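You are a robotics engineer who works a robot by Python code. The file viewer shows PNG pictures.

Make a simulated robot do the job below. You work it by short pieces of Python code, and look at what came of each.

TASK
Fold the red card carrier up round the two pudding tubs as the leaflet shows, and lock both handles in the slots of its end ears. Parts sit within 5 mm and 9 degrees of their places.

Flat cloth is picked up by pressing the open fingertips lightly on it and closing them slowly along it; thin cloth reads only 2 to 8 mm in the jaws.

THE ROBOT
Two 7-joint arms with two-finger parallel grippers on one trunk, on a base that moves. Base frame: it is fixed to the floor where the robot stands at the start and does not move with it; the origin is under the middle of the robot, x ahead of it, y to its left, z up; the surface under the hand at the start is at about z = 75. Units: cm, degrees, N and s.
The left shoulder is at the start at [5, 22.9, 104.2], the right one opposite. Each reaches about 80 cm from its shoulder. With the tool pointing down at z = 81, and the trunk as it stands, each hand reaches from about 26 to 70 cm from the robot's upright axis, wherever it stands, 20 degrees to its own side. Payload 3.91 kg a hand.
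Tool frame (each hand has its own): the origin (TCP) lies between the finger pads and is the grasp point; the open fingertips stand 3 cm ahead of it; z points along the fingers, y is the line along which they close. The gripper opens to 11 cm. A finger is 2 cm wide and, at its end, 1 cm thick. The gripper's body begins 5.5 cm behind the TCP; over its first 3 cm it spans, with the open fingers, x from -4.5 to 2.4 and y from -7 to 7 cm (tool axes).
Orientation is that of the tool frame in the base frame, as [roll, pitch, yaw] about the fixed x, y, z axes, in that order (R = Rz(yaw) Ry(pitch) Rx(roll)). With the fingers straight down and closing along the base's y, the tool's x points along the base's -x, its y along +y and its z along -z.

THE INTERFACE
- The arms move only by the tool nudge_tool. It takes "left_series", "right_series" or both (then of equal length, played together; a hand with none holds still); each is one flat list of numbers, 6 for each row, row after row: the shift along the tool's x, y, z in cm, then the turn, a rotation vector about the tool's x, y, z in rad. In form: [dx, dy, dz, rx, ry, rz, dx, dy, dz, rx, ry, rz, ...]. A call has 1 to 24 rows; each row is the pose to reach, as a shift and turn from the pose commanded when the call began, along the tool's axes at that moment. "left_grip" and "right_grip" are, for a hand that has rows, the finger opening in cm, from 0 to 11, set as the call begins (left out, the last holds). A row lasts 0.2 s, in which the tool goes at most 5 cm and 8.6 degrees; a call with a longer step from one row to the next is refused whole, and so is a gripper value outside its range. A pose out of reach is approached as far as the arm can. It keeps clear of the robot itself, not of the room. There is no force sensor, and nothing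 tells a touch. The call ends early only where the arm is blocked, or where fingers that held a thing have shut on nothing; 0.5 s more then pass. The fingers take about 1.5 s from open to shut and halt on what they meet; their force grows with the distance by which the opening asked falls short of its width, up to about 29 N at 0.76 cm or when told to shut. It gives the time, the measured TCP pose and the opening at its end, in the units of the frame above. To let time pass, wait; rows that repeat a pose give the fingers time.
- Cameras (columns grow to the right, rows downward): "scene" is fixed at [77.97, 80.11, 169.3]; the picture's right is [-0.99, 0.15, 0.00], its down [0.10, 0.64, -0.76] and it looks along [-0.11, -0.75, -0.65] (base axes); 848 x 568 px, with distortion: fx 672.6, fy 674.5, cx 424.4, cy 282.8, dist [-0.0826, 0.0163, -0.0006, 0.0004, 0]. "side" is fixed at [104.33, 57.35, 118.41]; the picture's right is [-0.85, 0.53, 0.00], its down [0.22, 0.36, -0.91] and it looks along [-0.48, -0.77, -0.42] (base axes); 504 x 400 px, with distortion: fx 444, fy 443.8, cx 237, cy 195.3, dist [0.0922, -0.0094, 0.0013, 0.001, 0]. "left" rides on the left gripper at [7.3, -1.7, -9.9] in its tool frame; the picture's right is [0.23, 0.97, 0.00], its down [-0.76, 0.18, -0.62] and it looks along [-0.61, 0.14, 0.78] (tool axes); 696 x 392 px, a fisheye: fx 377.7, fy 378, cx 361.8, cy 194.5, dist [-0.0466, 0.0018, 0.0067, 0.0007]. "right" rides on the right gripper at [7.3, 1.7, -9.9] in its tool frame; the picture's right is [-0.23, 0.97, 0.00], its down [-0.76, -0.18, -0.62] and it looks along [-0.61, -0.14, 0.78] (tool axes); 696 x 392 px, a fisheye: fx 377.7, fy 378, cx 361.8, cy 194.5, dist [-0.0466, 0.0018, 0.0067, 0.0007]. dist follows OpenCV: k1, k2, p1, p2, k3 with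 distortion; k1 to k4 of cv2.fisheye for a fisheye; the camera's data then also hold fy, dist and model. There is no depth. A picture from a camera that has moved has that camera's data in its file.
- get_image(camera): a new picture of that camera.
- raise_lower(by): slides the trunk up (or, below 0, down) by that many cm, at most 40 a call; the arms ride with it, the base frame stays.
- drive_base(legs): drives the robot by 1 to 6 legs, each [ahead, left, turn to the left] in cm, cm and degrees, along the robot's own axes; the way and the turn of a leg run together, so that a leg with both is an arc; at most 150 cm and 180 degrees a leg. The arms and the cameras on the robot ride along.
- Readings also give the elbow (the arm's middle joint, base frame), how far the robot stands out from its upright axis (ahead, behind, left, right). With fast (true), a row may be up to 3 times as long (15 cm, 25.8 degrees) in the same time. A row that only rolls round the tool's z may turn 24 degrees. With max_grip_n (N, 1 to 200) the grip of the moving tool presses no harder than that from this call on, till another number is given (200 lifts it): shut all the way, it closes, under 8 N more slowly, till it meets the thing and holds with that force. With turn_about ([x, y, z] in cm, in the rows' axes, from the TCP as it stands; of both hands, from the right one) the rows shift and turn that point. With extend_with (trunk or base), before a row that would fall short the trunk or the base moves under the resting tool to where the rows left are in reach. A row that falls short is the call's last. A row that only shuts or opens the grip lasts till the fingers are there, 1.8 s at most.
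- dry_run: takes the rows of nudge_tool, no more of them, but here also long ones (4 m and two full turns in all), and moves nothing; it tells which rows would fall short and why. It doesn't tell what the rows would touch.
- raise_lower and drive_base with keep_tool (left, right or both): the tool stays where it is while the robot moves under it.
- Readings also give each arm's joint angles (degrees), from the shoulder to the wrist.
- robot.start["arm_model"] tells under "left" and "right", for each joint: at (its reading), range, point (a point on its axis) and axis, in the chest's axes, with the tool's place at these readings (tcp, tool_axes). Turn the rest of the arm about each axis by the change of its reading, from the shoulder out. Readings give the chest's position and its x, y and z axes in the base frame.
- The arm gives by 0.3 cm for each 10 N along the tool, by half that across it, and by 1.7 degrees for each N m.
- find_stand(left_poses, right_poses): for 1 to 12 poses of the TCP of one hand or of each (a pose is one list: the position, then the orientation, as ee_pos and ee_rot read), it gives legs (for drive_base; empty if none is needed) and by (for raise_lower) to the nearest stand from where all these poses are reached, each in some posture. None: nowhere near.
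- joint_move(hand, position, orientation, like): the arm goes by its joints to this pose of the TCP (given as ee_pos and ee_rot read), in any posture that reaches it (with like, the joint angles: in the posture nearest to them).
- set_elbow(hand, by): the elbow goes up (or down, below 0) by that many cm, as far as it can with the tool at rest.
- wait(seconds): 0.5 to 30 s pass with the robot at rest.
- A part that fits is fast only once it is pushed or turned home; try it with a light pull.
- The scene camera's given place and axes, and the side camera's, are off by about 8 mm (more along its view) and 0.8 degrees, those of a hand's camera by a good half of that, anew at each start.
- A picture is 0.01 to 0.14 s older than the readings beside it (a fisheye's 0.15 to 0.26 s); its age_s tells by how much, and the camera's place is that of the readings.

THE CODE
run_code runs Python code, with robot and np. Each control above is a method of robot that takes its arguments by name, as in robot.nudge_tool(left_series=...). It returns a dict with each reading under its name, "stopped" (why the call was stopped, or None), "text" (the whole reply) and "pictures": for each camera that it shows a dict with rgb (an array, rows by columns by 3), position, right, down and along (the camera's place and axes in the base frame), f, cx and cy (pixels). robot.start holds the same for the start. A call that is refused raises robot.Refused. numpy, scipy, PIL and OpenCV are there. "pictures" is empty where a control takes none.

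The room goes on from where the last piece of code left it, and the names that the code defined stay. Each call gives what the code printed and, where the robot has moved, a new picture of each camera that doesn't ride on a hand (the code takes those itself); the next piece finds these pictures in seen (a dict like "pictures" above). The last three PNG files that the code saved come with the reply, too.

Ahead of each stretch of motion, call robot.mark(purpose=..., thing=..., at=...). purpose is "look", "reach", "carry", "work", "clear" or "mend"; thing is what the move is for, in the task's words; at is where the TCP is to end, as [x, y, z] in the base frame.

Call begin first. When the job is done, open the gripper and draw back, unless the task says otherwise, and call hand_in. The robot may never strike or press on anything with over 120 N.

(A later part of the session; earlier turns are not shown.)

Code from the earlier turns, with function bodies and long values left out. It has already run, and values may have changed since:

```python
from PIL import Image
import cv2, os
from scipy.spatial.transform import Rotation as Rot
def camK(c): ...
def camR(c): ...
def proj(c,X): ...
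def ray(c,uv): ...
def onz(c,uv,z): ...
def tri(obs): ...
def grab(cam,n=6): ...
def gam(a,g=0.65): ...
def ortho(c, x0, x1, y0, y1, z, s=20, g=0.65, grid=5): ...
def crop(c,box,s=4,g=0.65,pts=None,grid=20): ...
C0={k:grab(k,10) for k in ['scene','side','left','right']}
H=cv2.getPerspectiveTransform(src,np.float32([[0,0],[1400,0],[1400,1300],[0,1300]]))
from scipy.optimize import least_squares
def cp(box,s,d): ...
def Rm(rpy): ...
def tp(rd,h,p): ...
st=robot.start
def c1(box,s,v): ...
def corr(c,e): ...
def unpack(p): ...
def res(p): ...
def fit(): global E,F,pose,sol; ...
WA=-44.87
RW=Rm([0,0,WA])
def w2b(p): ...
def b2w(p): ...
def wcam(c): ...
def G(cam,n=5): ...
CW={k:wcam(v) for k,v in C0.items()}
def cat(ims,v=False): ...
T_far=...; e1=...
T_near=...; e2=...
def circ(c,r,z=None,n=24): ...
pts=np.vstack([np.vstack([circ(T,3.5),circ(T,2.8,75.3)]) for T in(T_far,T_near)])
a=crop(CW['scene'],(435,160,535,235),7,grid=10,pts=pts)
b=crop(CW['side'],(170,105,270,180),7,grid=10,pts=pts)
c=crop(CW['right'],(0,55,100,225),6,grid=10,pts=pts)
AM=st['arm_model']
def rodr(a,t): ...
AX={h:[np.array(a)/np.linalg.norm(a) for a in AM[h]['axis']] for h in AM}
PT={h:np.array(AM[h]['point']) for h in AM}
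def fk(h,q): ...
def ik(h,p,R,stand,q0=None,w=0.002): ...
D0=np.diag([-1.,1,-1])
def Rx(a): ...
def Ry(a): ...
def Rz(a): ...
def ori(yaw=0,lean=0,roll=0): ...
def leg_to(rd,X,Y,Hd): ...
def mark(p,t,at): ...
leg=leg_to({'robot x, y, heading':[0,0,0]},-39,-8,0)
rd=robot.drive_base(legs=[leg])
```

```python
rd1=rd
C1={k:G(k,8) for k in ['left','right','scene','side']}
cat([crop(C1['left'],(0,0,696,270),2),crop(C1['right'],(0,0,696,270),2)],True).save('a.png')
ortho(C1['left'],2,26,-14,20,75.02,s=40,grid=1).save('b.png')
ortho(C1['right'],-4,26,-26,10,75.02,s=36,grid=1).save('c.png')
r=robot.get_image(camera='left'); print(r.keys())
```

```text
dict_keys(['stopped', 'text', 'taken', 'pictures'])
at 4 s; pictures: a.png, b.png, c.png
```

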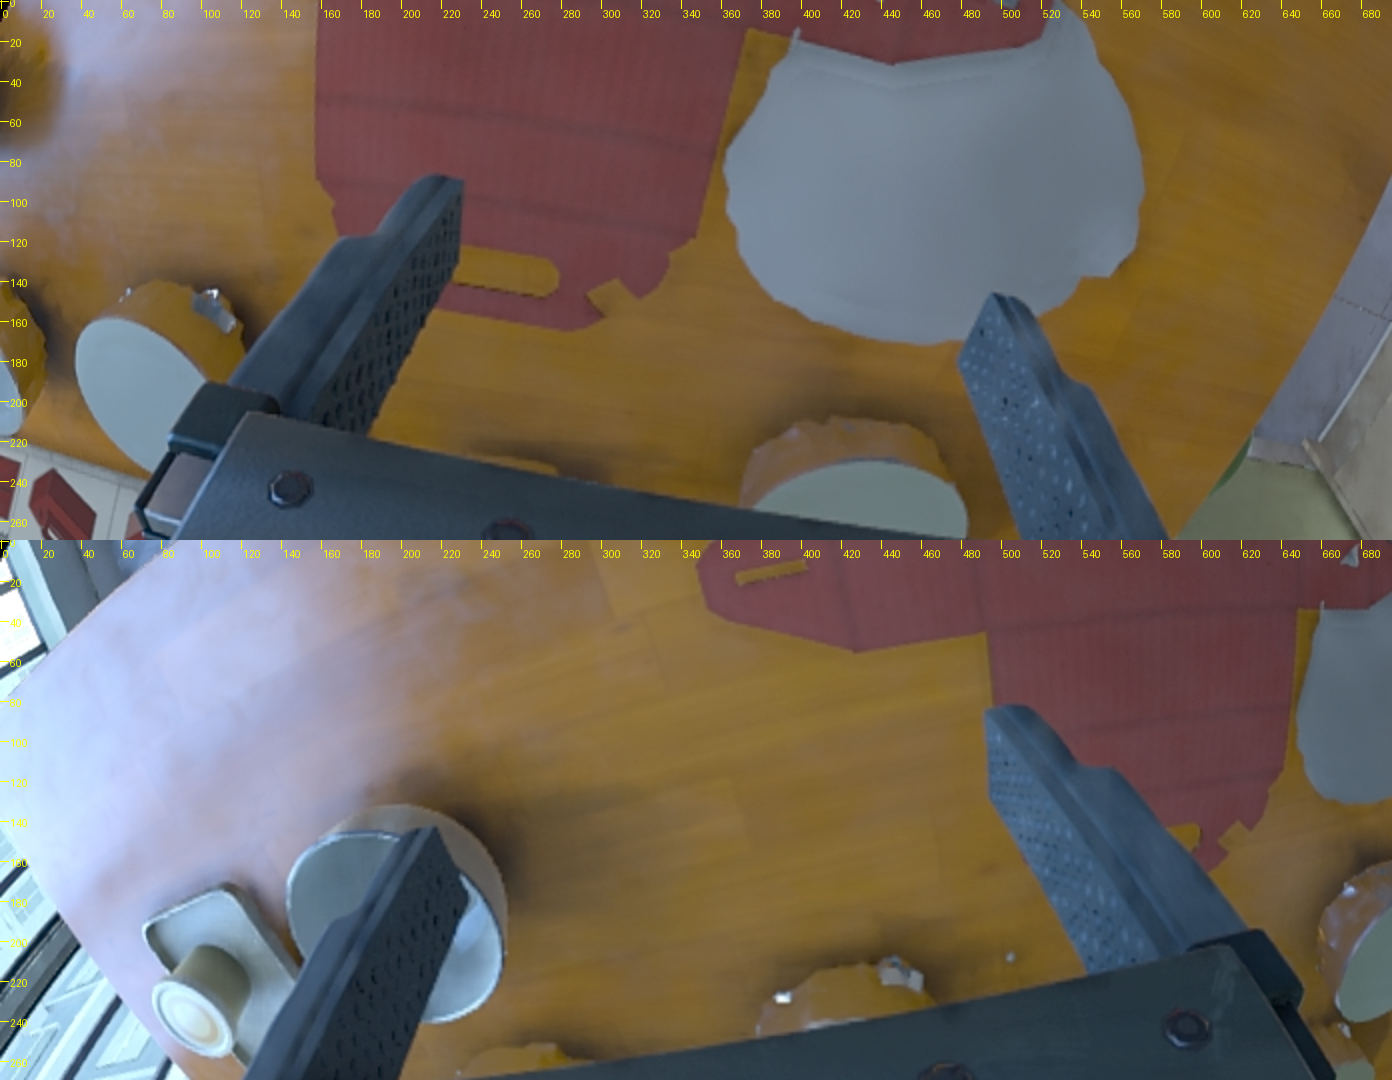

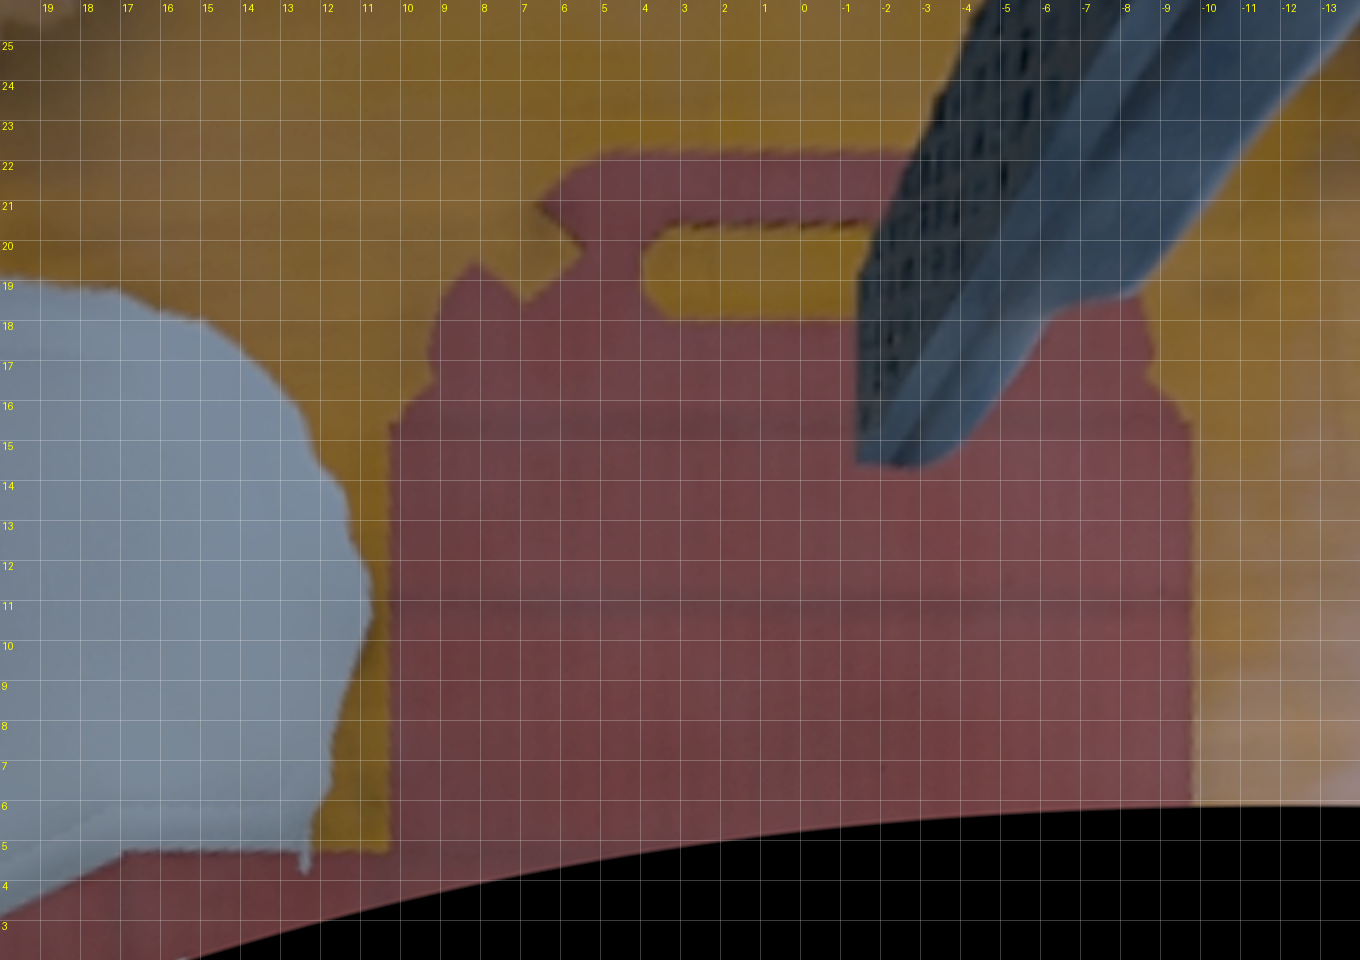

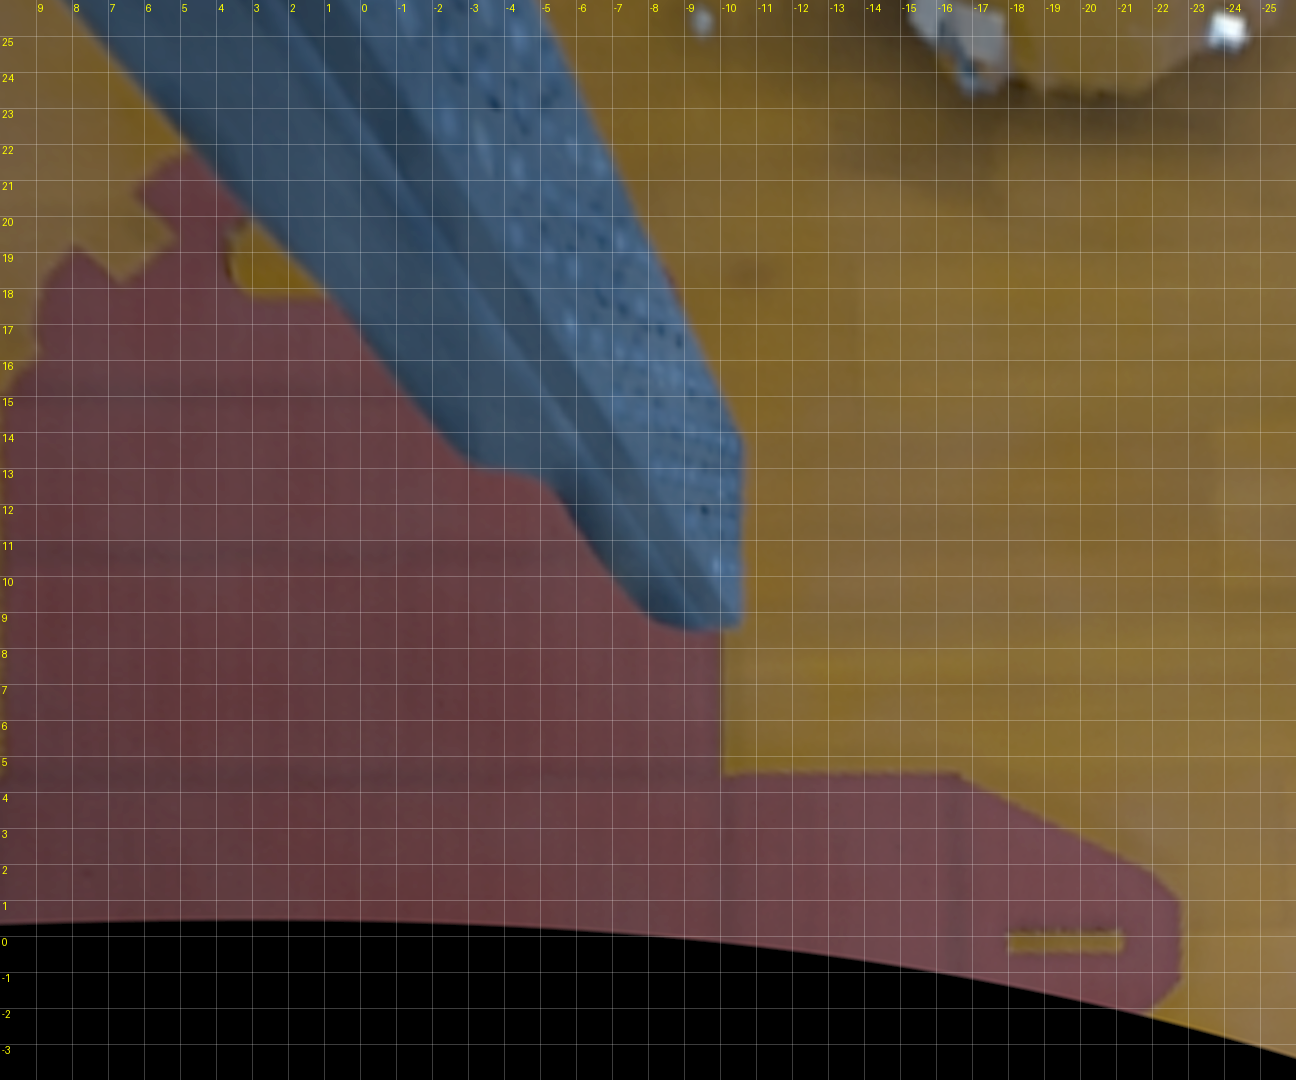

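```python
from scipy.spatial.transform import Slerp
from scipy.ndimage import gaussian_filter1d
STAND=[-39.13,-8.04,-0.5,104.2]
def meas(rd,h): return b2w(rd[h+'_ee_pos']), RW.T@Rm(rd[h+'_ee_rot'])
CMD={h:(np.array([STAND[0],STAND[1],STAND[3]])+Rz(STAND[2])@np.array(AM[h]['tcp']), Rz(STAND[2])@D0) for h in AM}
for h in AM: print(h,CMD[h][0],meas(rd,h)[0])
def rv(R): return Rot.from_matrix(R).as_rotvec()
def path(start,wps,v=4.0,w=7.0,n=None,rnd=0.06,ease=True):
    P=[start]+list(wps); ps=np.array([np.asarray(p,float) for p,_ in P]); Rs=Rot.from_matrix([R for _,R in P])
    d=[max(np.linalg.norm(ps[i+1]-ps[i])/v,np.degrees((Rs[i+1]*Rs[i].inv()).magnitude())/w,1e-3) for i in range(len(P)-1)]
    s=np.r_[0,np.cumsum(d)]; N=400; u=np.linspace(0,s[-1],N)
    pp=np.stack([np.interp(u,s,ps[:,k]) for k in range(3)],1); qq=Slerp(s,Rs)(np.clip(u,0,s[-1])).as_quat()
    for i in range(1,N):
        if qq[i]@qq[i-1]<0: qq[i]*=-1
    A=np.c_[pp,qq]
    if rnd>0:
        B=np.vstack([2*A[0]-A[:0:-1],A,2*A[-1]-A[-2::-1]]); A=gaussian_filter1d(B,rnd*N,axis=0)[N-1:2*N-1]
    if n is None: n=int(np.ceil(s[-1]+(1.3 if ease else 0)))
    wt=np.ones(n)
    if ease and n>=4: wt[0]=.55; wt[-1]=.35; wt[-2]=.8
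    t=np.cumsum(wt)/wt.sum()*(N-1)
    A=np.stack([np.interp(t,np.arange(N),A[:,k]) for k in range(7)],1)
    return [(a[:3],Rot.from_quat(a[3:]).as_matrix()) for a in A]
def rows(h,poses):
    p0,R0=CMD[h]; return [float(x) for p,R in poses for x in np.r_[R0.T@(np.asarray(p)-p0),rv(R0.T@R)]]
LOG=[]
def report(hs):
    for h in hs:
        p,R=meas(rd,h); print(h,'at',p.round(2),'err',(p-CMD[h][0]).round(2),np.degrees(rv(R@CMD[h][1].T)).round(2),'w',rd[h+'_width'],'q',np.round(rd[h+'_joint angles']))
    print('t',rd['clock'],'chest',b2w(rd['chest position']).round(2),'stopped',rd['stopped'])
def play(left=None,right=None,lg=None,rg=None,**kw):
    global rd
    S={h:s for h,s in(('left',left),('right',right)) if s is not None}; n=max(len(s) for s in S.values())
    S={h:list(s)+[s[-1]]*(n-len(s)) for h,s in S.items()}
    k=int(np.ceil(n/24)); m=int(np.ceil(n/k))
    for i in range(0,n,m):
        a={h+'_series':rows(h,s[i:i+m]) for h,s in S.items()}
        if i==0:
            if lg is not None: a['left_grip']=lg
            if rg is not None: a['right_grip']=rg
        rd=robot.nudge_tool(**a,**kw)
        for h,s in S.items(): CMD[h]=(np.array(s[min(i+m,n)-1][0],float),s[min(i+m,n)-1][1])
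        LOG.append((rd,dict(CMD)))
        if rd['stopped'] or 'short' in rd['text']:
            print(rd['text']); report(S); raise RuntimeError('stopped')
    report(S); return rd
def dry(left=None,right=None):
    a={}
    for h,s in(('left',left),('right',right)):
        if s is not None:
            if len(s)>24: s=[s[int(i)] for i in np.linspace(0,len(s)-1,24)]
            a[h+'_series']=rows(h,s)
    print(robot.dry_run(**a)['text'])
R1=ori(-15,25); g1=np.array([T_near[0],T_near[1],79.95])-0.5*R1[:,2]
pre1=g1-7*R1[:,2]
pa=path(CMD['right'],[(pre1+[-2,5,5],R1),(pre1,R1)]); print(len(pa))
Rp=ori(45,25)
dry(right=[(pre1+[-2,5,5],R1),(pre1,R1),(g1,R1),(g1+[0,0,11],R1),([3,-25,91],ori(20,25)),([0,4.7,86],Rp),([0,4.7,80],Rp)])
R2=ori(-12,30); g2=np.array([T_far[0],T_far[1],79.95])-0.5*R2[:,2]
dry(right=[(g2+[-8,5,11],R2),(g2,R2),(g2+[-1,0,11],R2),([3,-25,91],ori(20,30)),([0,-4.7,86],ori(50,30)),([0,-4.7,80],ori(50,30))])
big=gam(cv2.warpPerspective(C0['scene']['rgb'],np.diag([3,3,1.])@np.array([[1,0,-480],[0,1,-130],[0,0,1.]])@H,(1380,1110),flags=cv2.INTER_LANCZOS4),0.6)
Image.fromarray(big).save('a.png')
```

```text
left [ 6.09  9.41 97.21] [ 6.03  9.45 97.28]
right [  0.06 -22.16  99.07] [  0.03 -21.91  99.08]
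13
every row is in reach
every row is in reach
at 4 s; pictures: scene, side, a.png
```

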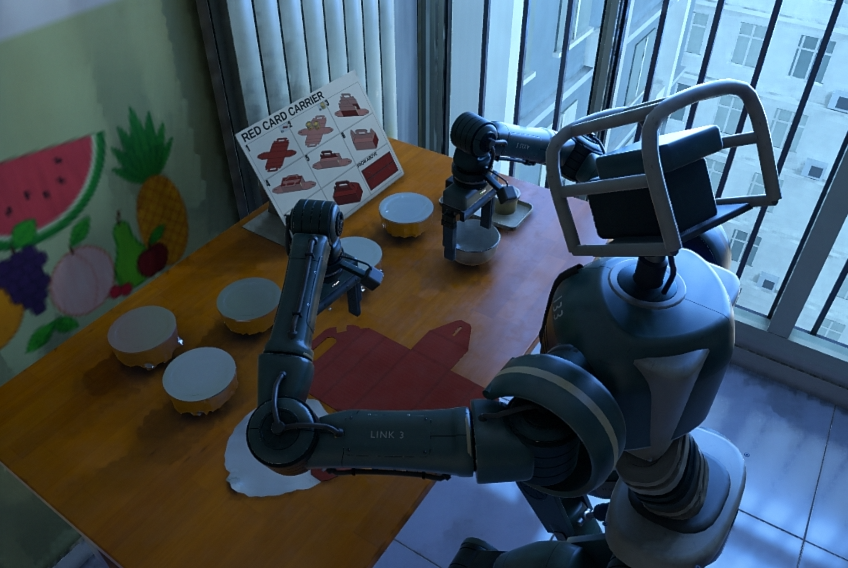

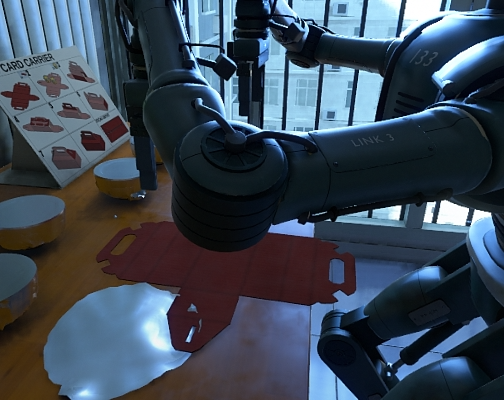

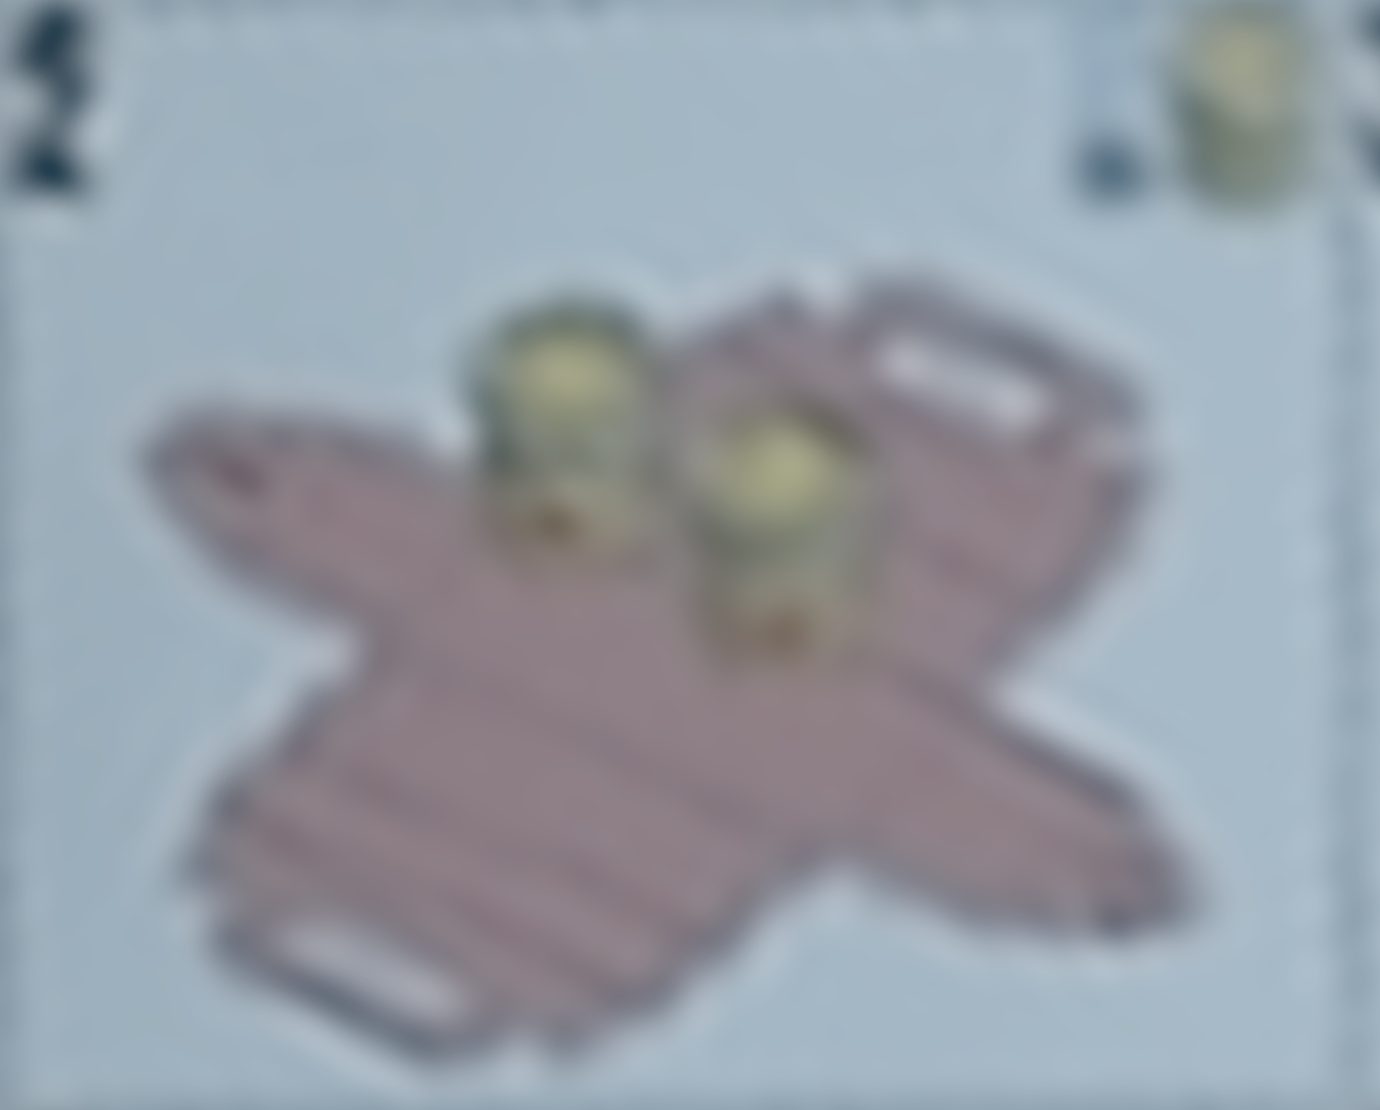

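```python
CMD['right']=(CMD['right'][0]+[0,0.08,0],CMD['right'][1])
RLp=ori(0,0,-90)
pl=path(CMD['left'],[([18.5,8,90],RLp)],w=7.6)
pa=path(CMD['right'],[(pre1+[-2,5,5],R1),(pre1,R1)],n=len(pl))
dry(left=pl,right=pa)
mark('reach','pudding tub',g1)
play(left=pl,right=pa,lg=3.0,rg=9.5)
c=G('right'); cl=G('left')
crop(c,(0,0,696,392),2,pts=np.vstack([circ(T_near,3.55),circ(T_far,3.55),[T_near,T_far]])).save('a.png')
crop(cl,(0,0,696,392),2).save('b.png')
```

```text
every row is in reach
left at [18.53  8.13 90.02] err [0.03 0.13 0.02] [-0.    0.1   0.17] w 2.99 q [ 92.  26. -83.  67.  88. -98. -48.]
right at [ 11.31 -61.88  86.75] err [ 0.1  -0.08  0.  ] [-0.1   0.34  0.19] w 9.52 q [  84.   78.  -82.   85. -101.   68. -158.]
t 7.1 chest [-39.11  -8.   104.17] stopped None
at 7 s; pictures: scene, side, a.png, b.png
```

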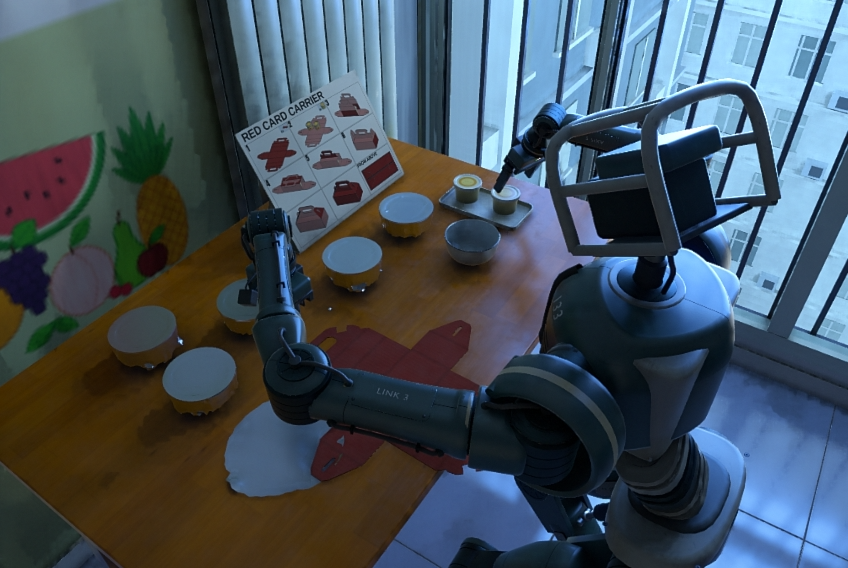

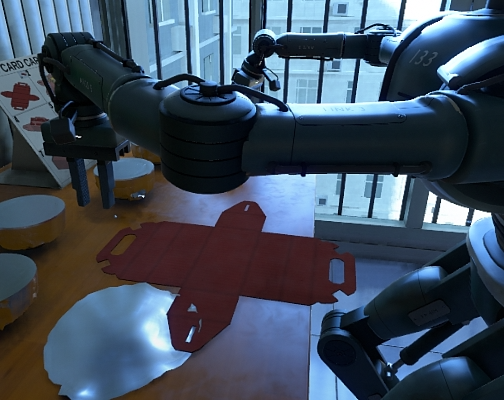

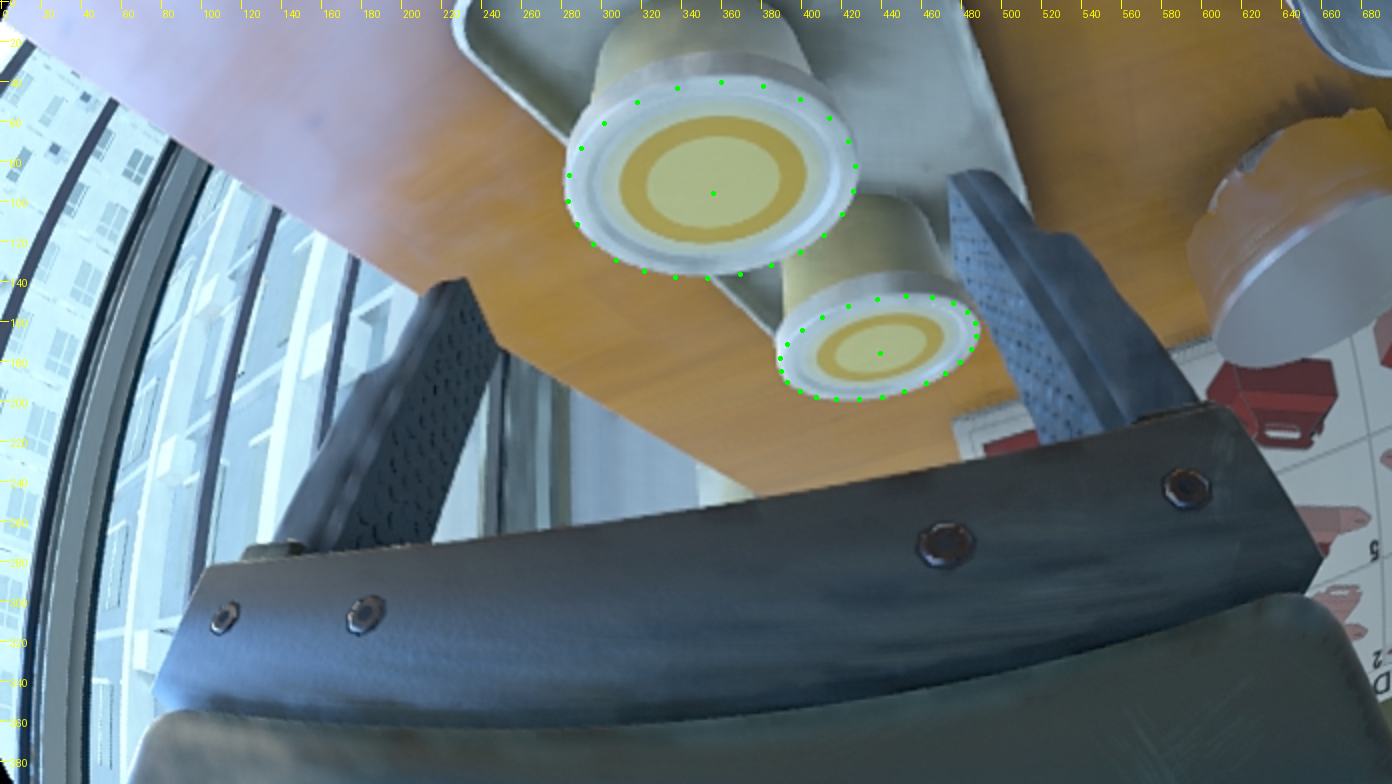

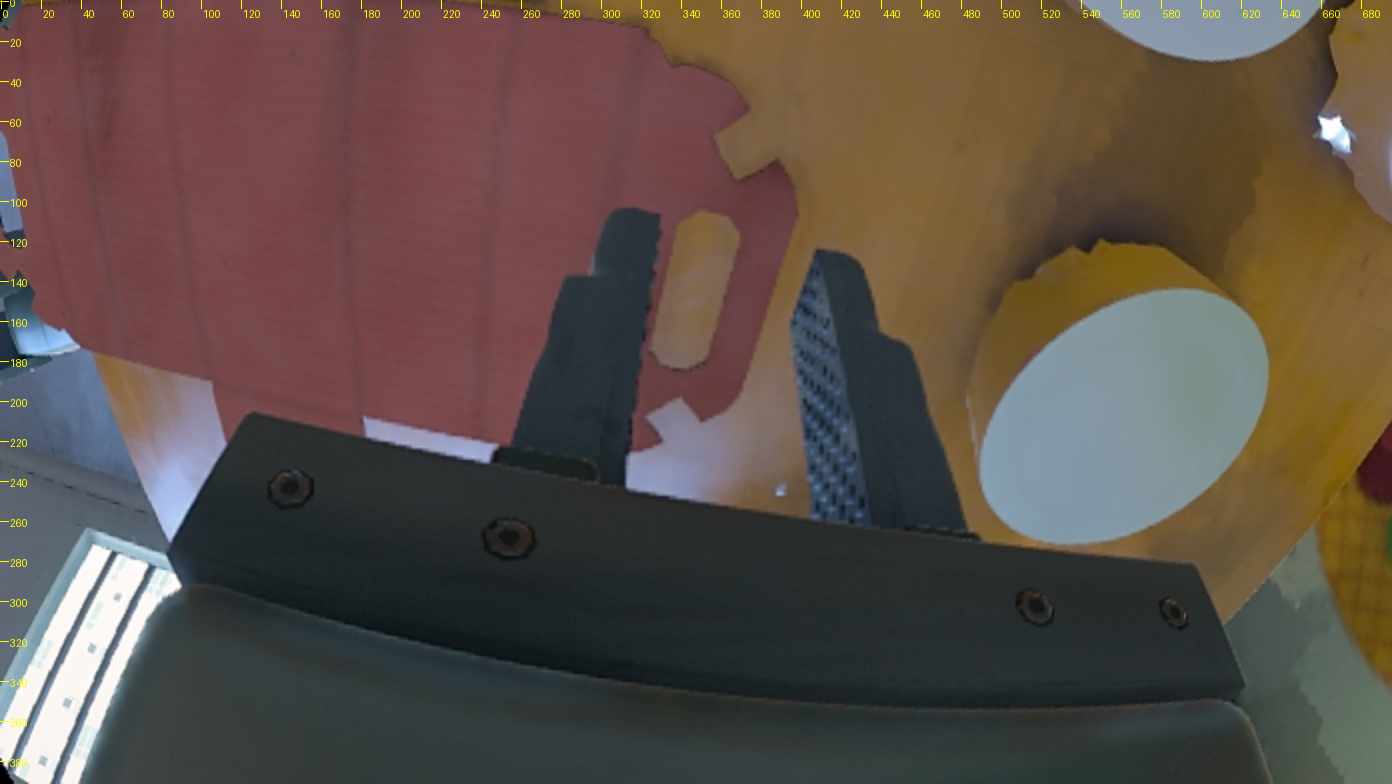

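```python
C2={'left':cl,'right':c}
T_near,e2=tri([(CW['scene'],c1((435,160),7,(496,228))),(CW['side'],c1((170,105),7,(411,140))),(CW['right'],c1((0,55),6,(155,468)))]+[(c,c1((0,0),2,(713,184)))]*3)
T_far,e1=tri([(CW['scene'],c1((435,160),7,(229,151))),(CW['side'],c1((170,105),7,(173,134))),(CW['right'],c1((0,55),6,(211,836)))]+[(c,c1((0,0),2,(881,349)))]*3)
print(T_near,e2,T_far,e1)
g1=np.array([T_near[0],T_near[1],79.85])-0.5*R1[:,2]
play(right=path(CMD['right'],[(g1,R1)],v=2.5))
play(right=[CMD['right']],rg=0,max_grip_n=12)
cg=G('right'); crop(cg,(0,0,696,392),2,pts=np.vstack([circ(T_near,3.55),[T_near]])).save('a.png')
if 6<rd['right_width']<7.8:
    Rp=ori(45,25); put1=np.array([0,4.85,79.7])-0.5*Rp[:,2]
    mark('carry','pudding tub',put1)
    pa=path(CMD['right'],[(g1+[-1,0,11],R1),([5,-40,91],ori(5,25)),(put1+[0,-3,7],Rp),(put1+[0,0,1.5],Rp)],v=4.3,rnd=0.04); print(len(pa))
    play(right=pa)
    cr=G('right'); cl=G('left'); cs=G('side')
    T=np.array([0,4.85,81.5]); pts=np.vstack([circ(T,3.55),[T],circ(T,2.8,76.6)])
    cat([crop(cr,(0,0,696,270),2,pts=pts),cat([crop(cl,(0,0,230,200),3,pts=pts),crop(cs,(160,200,280,320),5,pts=pts)])],True).save('b.png')
```

```text
[ 14.15 -62.53  80.16] [0.09947624108696843, 0.17687216815202778, 0.13847691672989026, 0.11384287252102585, 0.11384287252102585, 0.11384287252102585] [ 24.57 -61.35  80.14] [0.09870382958523329, 0.07872967189333364, 0.15318747805980476, 0.08316244589401942, 0.08316244589401942, 0.08316244589401942]
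right at [ 13.86 -62.45  80.2 ] err [-0.09  0.02 -0.1 ] [0.2  0.05 0.15] w 9.52 q [  76.   72.  -85.   76. -101.   58. -159.]
t 8.3 chest [-39.1   -8.01 104.17] stopped None
right at [ 14.07 -62.53  80.13] err [ 0.13 -0.05 -0.17] [0.2  0.05 0.15] w 7.39 q [  76.   72.  -84.   75. -100.   58. -160.]
t 10.1 chest [-39.1   -8.01 104.17] stopped None
21
clock: 11.4
left_ee_pos: [88.8, -7.47, 90.04]
left_ee_rot: [-179.9, 0.0, 45.3]
left_width: 2.99
left_joint angles: [91.5, 25.8, -83.2, 66.9, 88.4, -97.5, -48.1]
left_elbow: [85.08, 22.16, 105.2]
right_ee_pos: [36.91, -49.96, 90.97]
right_ee_rot: [-180.0, 24.8, 123.7]
right_width: 5.99
right_joint angles: [86.0, 76.9, -78.0, 88.5, -100.6, 75.1, -157.1]
right_elbow: [9.06, -25.15, 104.15]
right joints allow a turn about the tool's z of: [330.0, -10.0]
trunk travel left (down, up): [-26.2, 24.1]
robot x, y, heading: [36.71, 22.01, -45.3]
stands out: [63.1, 29.5, 41.2, 58.1]
chest position: [36.59, 21.77, 104.17]
chest axes: [[0.7026, -0.7116, -0.0002], [0.7116, 0.7026, 0.0001], [0.0, -0.0002, 1.0]]
stopped in row 5 (right hand): the held thing left the tool; the commanded pose is now the measured one
right at [ 11.75 -58.62  90.97] err [ 11.9  -63.32   9.32] [ -0.06   0.2  -56.43] w 5.99 q [  86.   77.  -78.   88. -101.   75. -157.]
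t 11.4 chest [-39.09  -8.01 104.17] stopped stopped in row 5 (right hand): the held thing left the tool; the commanded pose is now the measured one
Traceback (most recent call last):
  File "code14", line 14, in <module>
    play(right=pa)
    ~~~~^^^^^^^^^^
  File "code12", line 46, in play
    print(rd['text']); report(S); raise RuntimeError('stopped')
                                  ^^^^^^^^^^^^^^^^^^^^^^^^^^^^^
RuntimeError: stopped
at 11 s; pictures: scene, side, a.png
```

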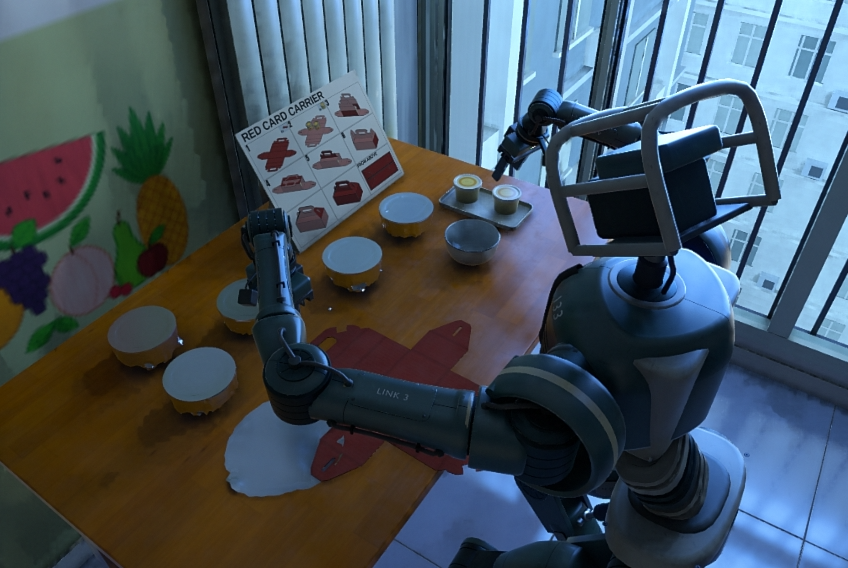

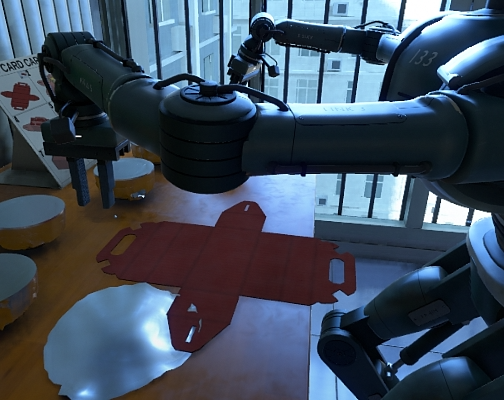

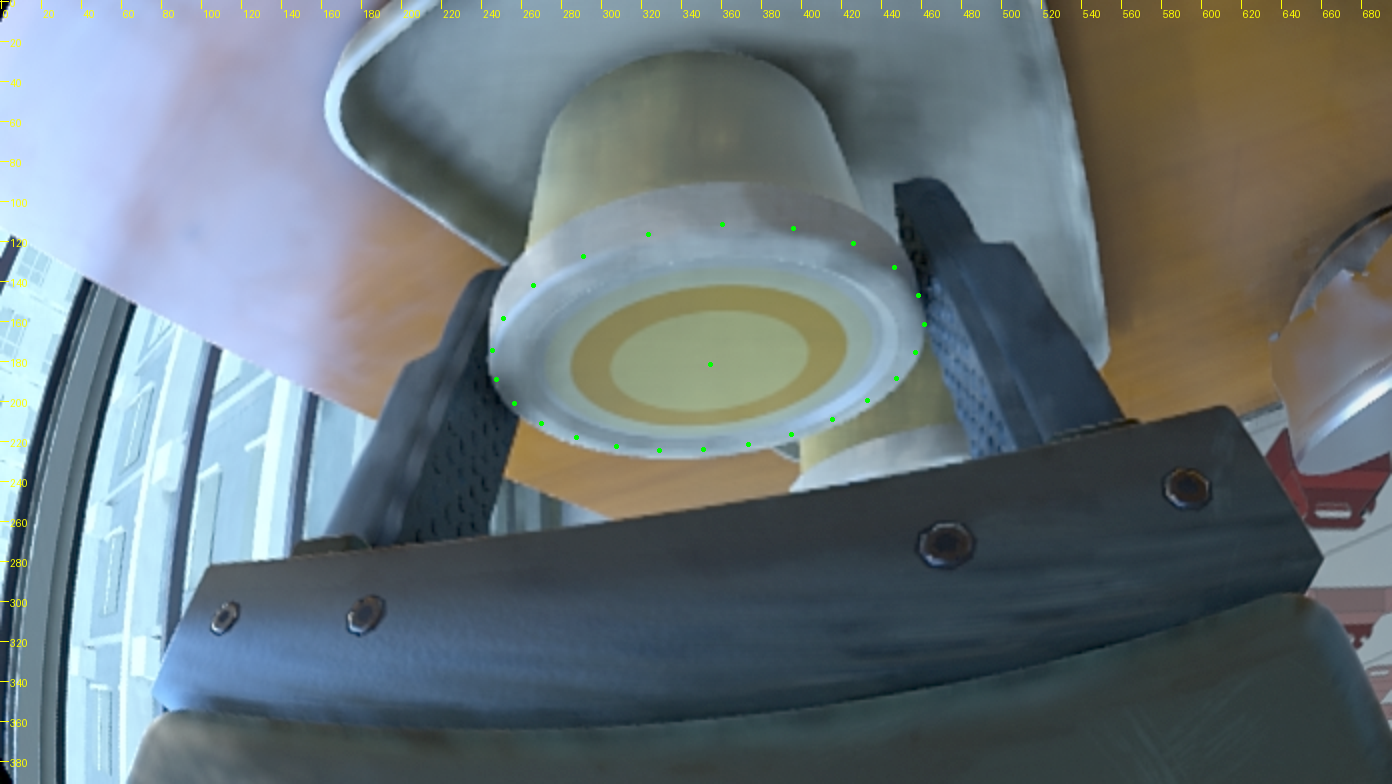

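```python
CMD['right']=meas(rd,'right')
c=G('right'); cs=G('scene')
pts=np.vstack([circ(T_near,3.55),circ(T_far,3.55),[T_near,T_far]])
crop(c,(0,0,696,392),2,pts=pts).save('a.png')
cat([crop(CW['scene'],(435,160,535,235),7,pts=pts),crop(cs,(435,160,535,235),7,pts=pts)]).save('b.png')
print(LOG[-2][0]['text'])
```

```text
clock: 10.1
left_ee_pos: [88.8, -7.45, 90.05]
left_ee_rot: [-180.0, 0.0, 45.3]
left_width: 2.99
left_joint angles: [91.5, 25.8, -83.2, 66.9, 88.4, -97.5, -48.1]
left_elbow: [85.08, 22.16, 105.2]
right_ee_pos: [35.8, -54.37, 80.13]
right_ee_rot: [179.8, 24.9, 120.2]
right_width: 7.39
right_joint angles: [76.5, 72.2, -84.5, 75.4, -100.4, 58.1, -159.6]
right_elbow: [11.17, -25.87, 101.46]
right joints allow a turn about the tool's z of: [330.0, -10.0]
trunk travel left (down, up): [-26.2, 24.1]
robot x, y, heading: [36.71, 22.02, -45.3]
stands out: [63.1, 29.5, 41.2, 59.5]
chest position: [36.58, 21.78, 104.17]
chest axes: [[0.7026, -0.7116, 0.0], [0.7116, 0.7026, 0.0], [0.0, 0.0, 1.0]]
at 14 s; pictures: a.png, b.png
```

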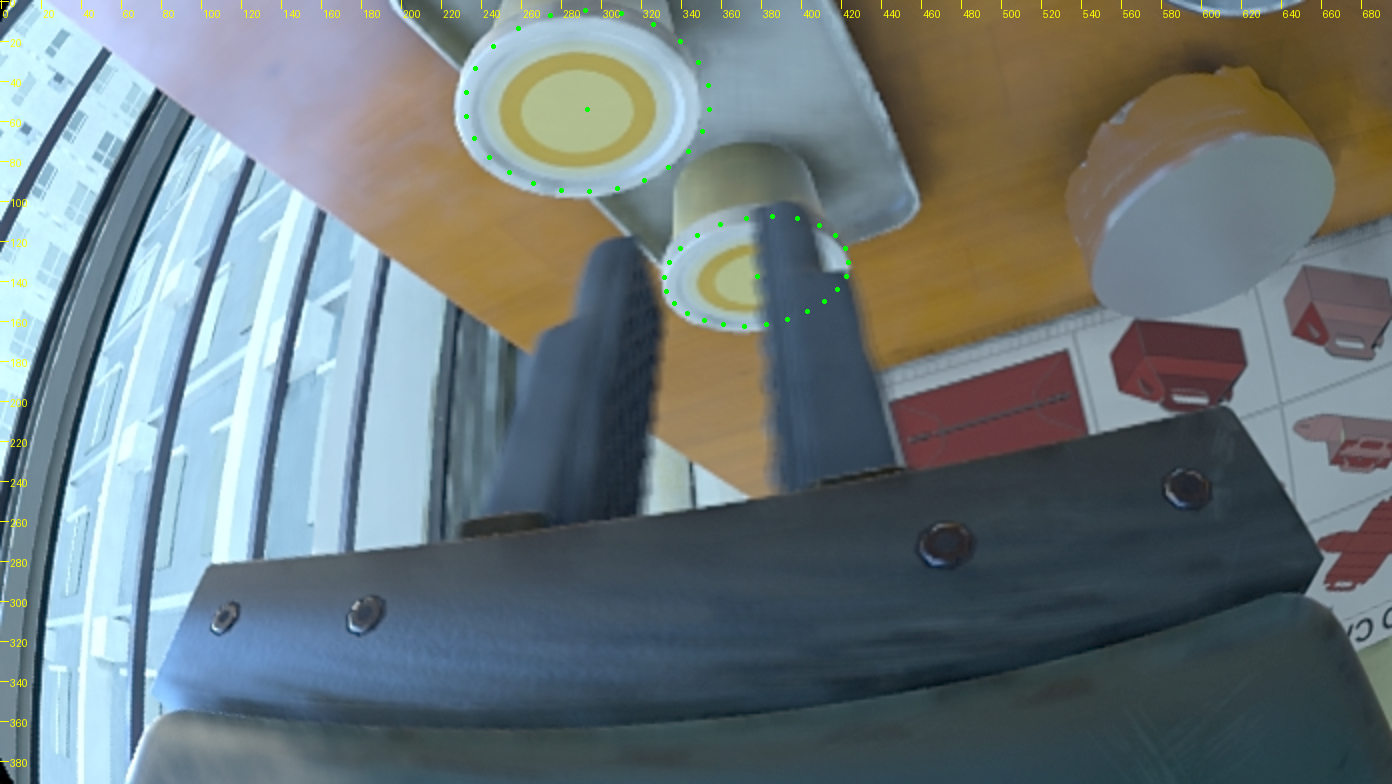

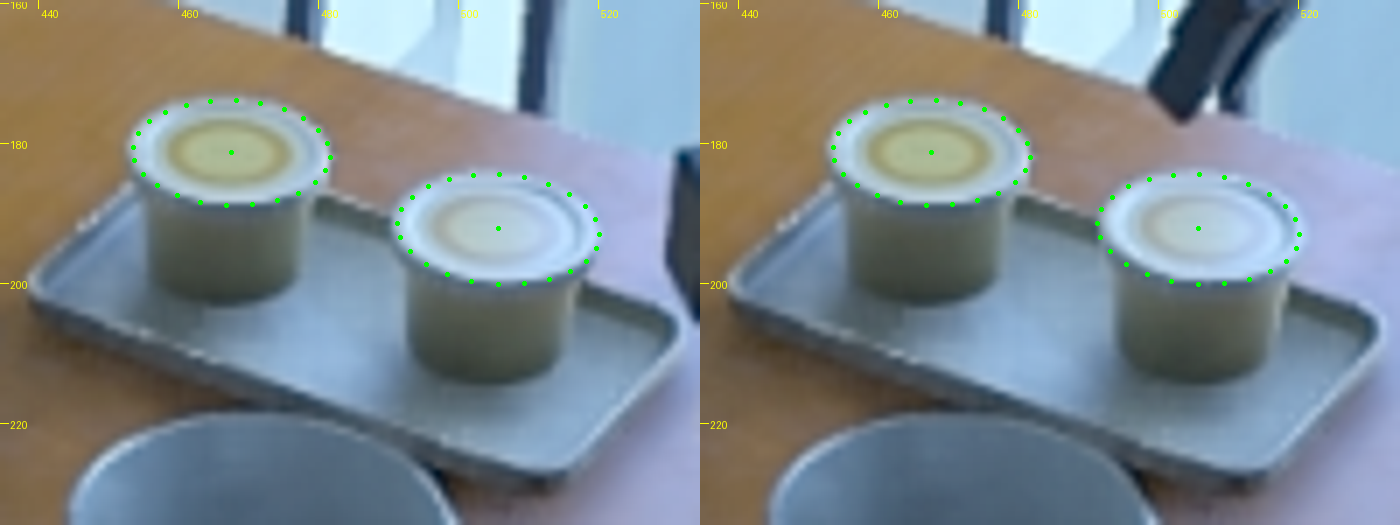

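```python
T_near,e2=tri([(cs,c1((435,160),7,(505,228))),(c,c1((0,0),2,(578,112)))]); print(T_near,e2)
g1=np.array([T_near[0],T_near[1],79.85])-0.2*R1[:,2]
mark('mend','pudding tub',g1)
play(right=path(CMD['right'],[(g1-5*R1[:,2],R1),(g1,R1)],n=11),rg=9.5,max_grip_n=200)
play(right=[CMD['right']],rg=6.7)
cg=G('right'); crop(cg,(0,0,696,392),2,pts=np.vstack([circ(T_near,3.65),[T_near]])).save('a.png')
```

```text
[ 14.09 -62.83  80.07] [0.0368687831022316, 0.036868783102222975]
right at [ 13.92 -62.82  79.99] err [-0.09 -0.   -0.04] [-0.18  0.05  0.09] w 9.49 q [  74.   72.  -82.   75. -102.   58. -160.]
t 16.5 chest [-39.09  -8.   104.17] stopped None
right at [ 13.91 -62.81  80.  ] err [-0.1   0.   -0.03] [-0.18  0.05  0.09] w 7.31 q [  74.   72.  -82.   75. -102.   58. -160.]
t 17.6 chest [-39.11  -8.   104.17] stopped None
at 18 s; pictures: scene, side, a.png
```

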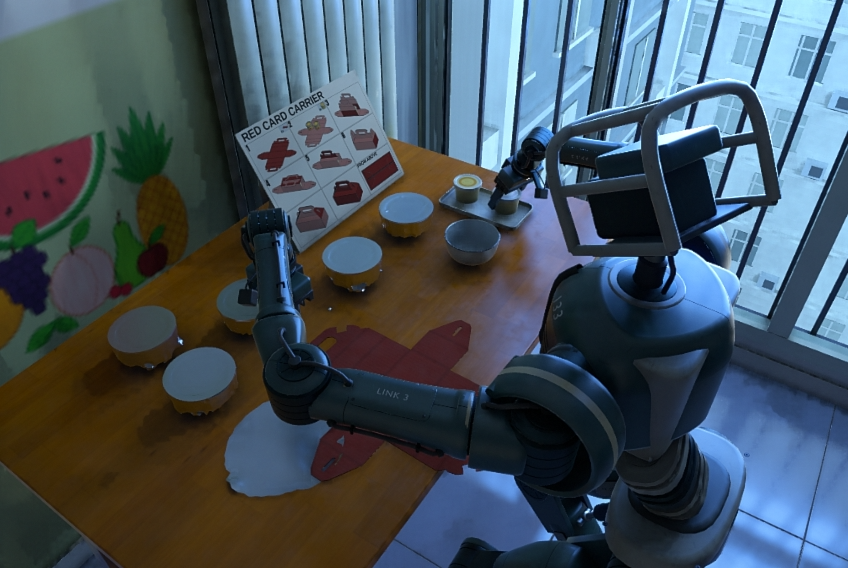

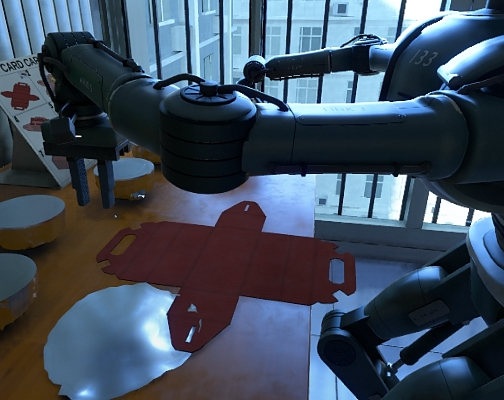

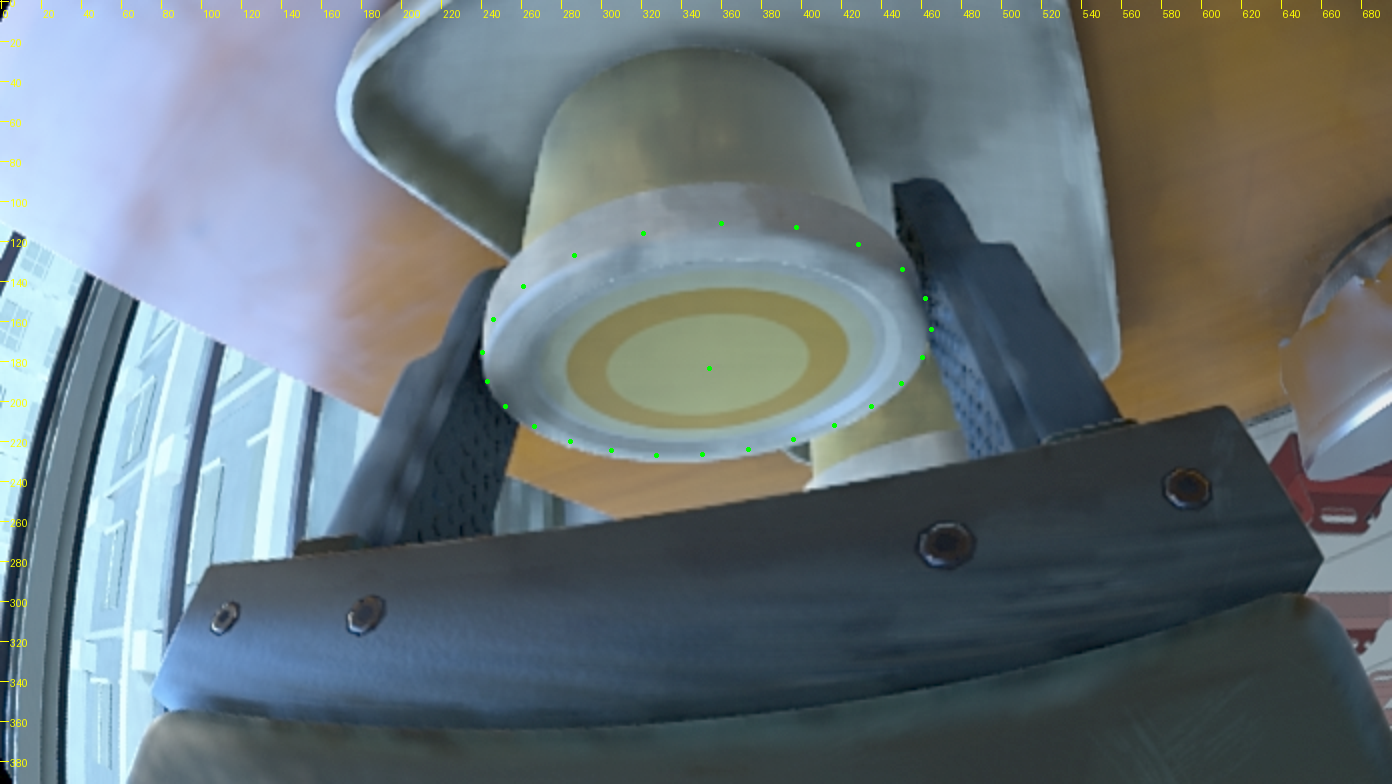

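```python
Rp=ori(45,25); put1=np.array([0,4.85,79.7])-0.2*Rp[:,2]
mark('carry','pudding tub',put1)
pa=path(CMD['right'],[(g1+[-1,0,11],R1),([5,-40,91],ori(5,25)),(put1+[0,-4,7],Rp),(put1+[0,0,1.2],Rp)],v=4.2,rnd=0.04); print(len(pa))
play(right=pa)
cr=G('right'); cl=G('left'); cs=G('side')
T=np.array([0,4.85,81.15]); pts=np.vstack([circ(T,3.65),[T],circ(T,2.8,76.3),[[sx*4.68,y,75.02] for sx in(1,-1) for y in np.arange(-10,10.1,2)]])
cat([crop(cr,(0,0,696,270),2,pts=pts),cat([crop(cl,(0,0,230,200),3,pts=pts),crop(cs,(160,200,280,320),5,pts=pts)])],True).save('b.png')
```

```text
22
right at [-0.02  5.05 81.15] err [0.04 0.26 0.07] [-0.13  0.01 -0.17] w 7.31 q [  80.    3.  -92.  101. -121.   75. -124.]
t 22.6 chest [-39.13  -7.82 104.41] stopped None
at 23 s; pictures: scene, side, b.png
```

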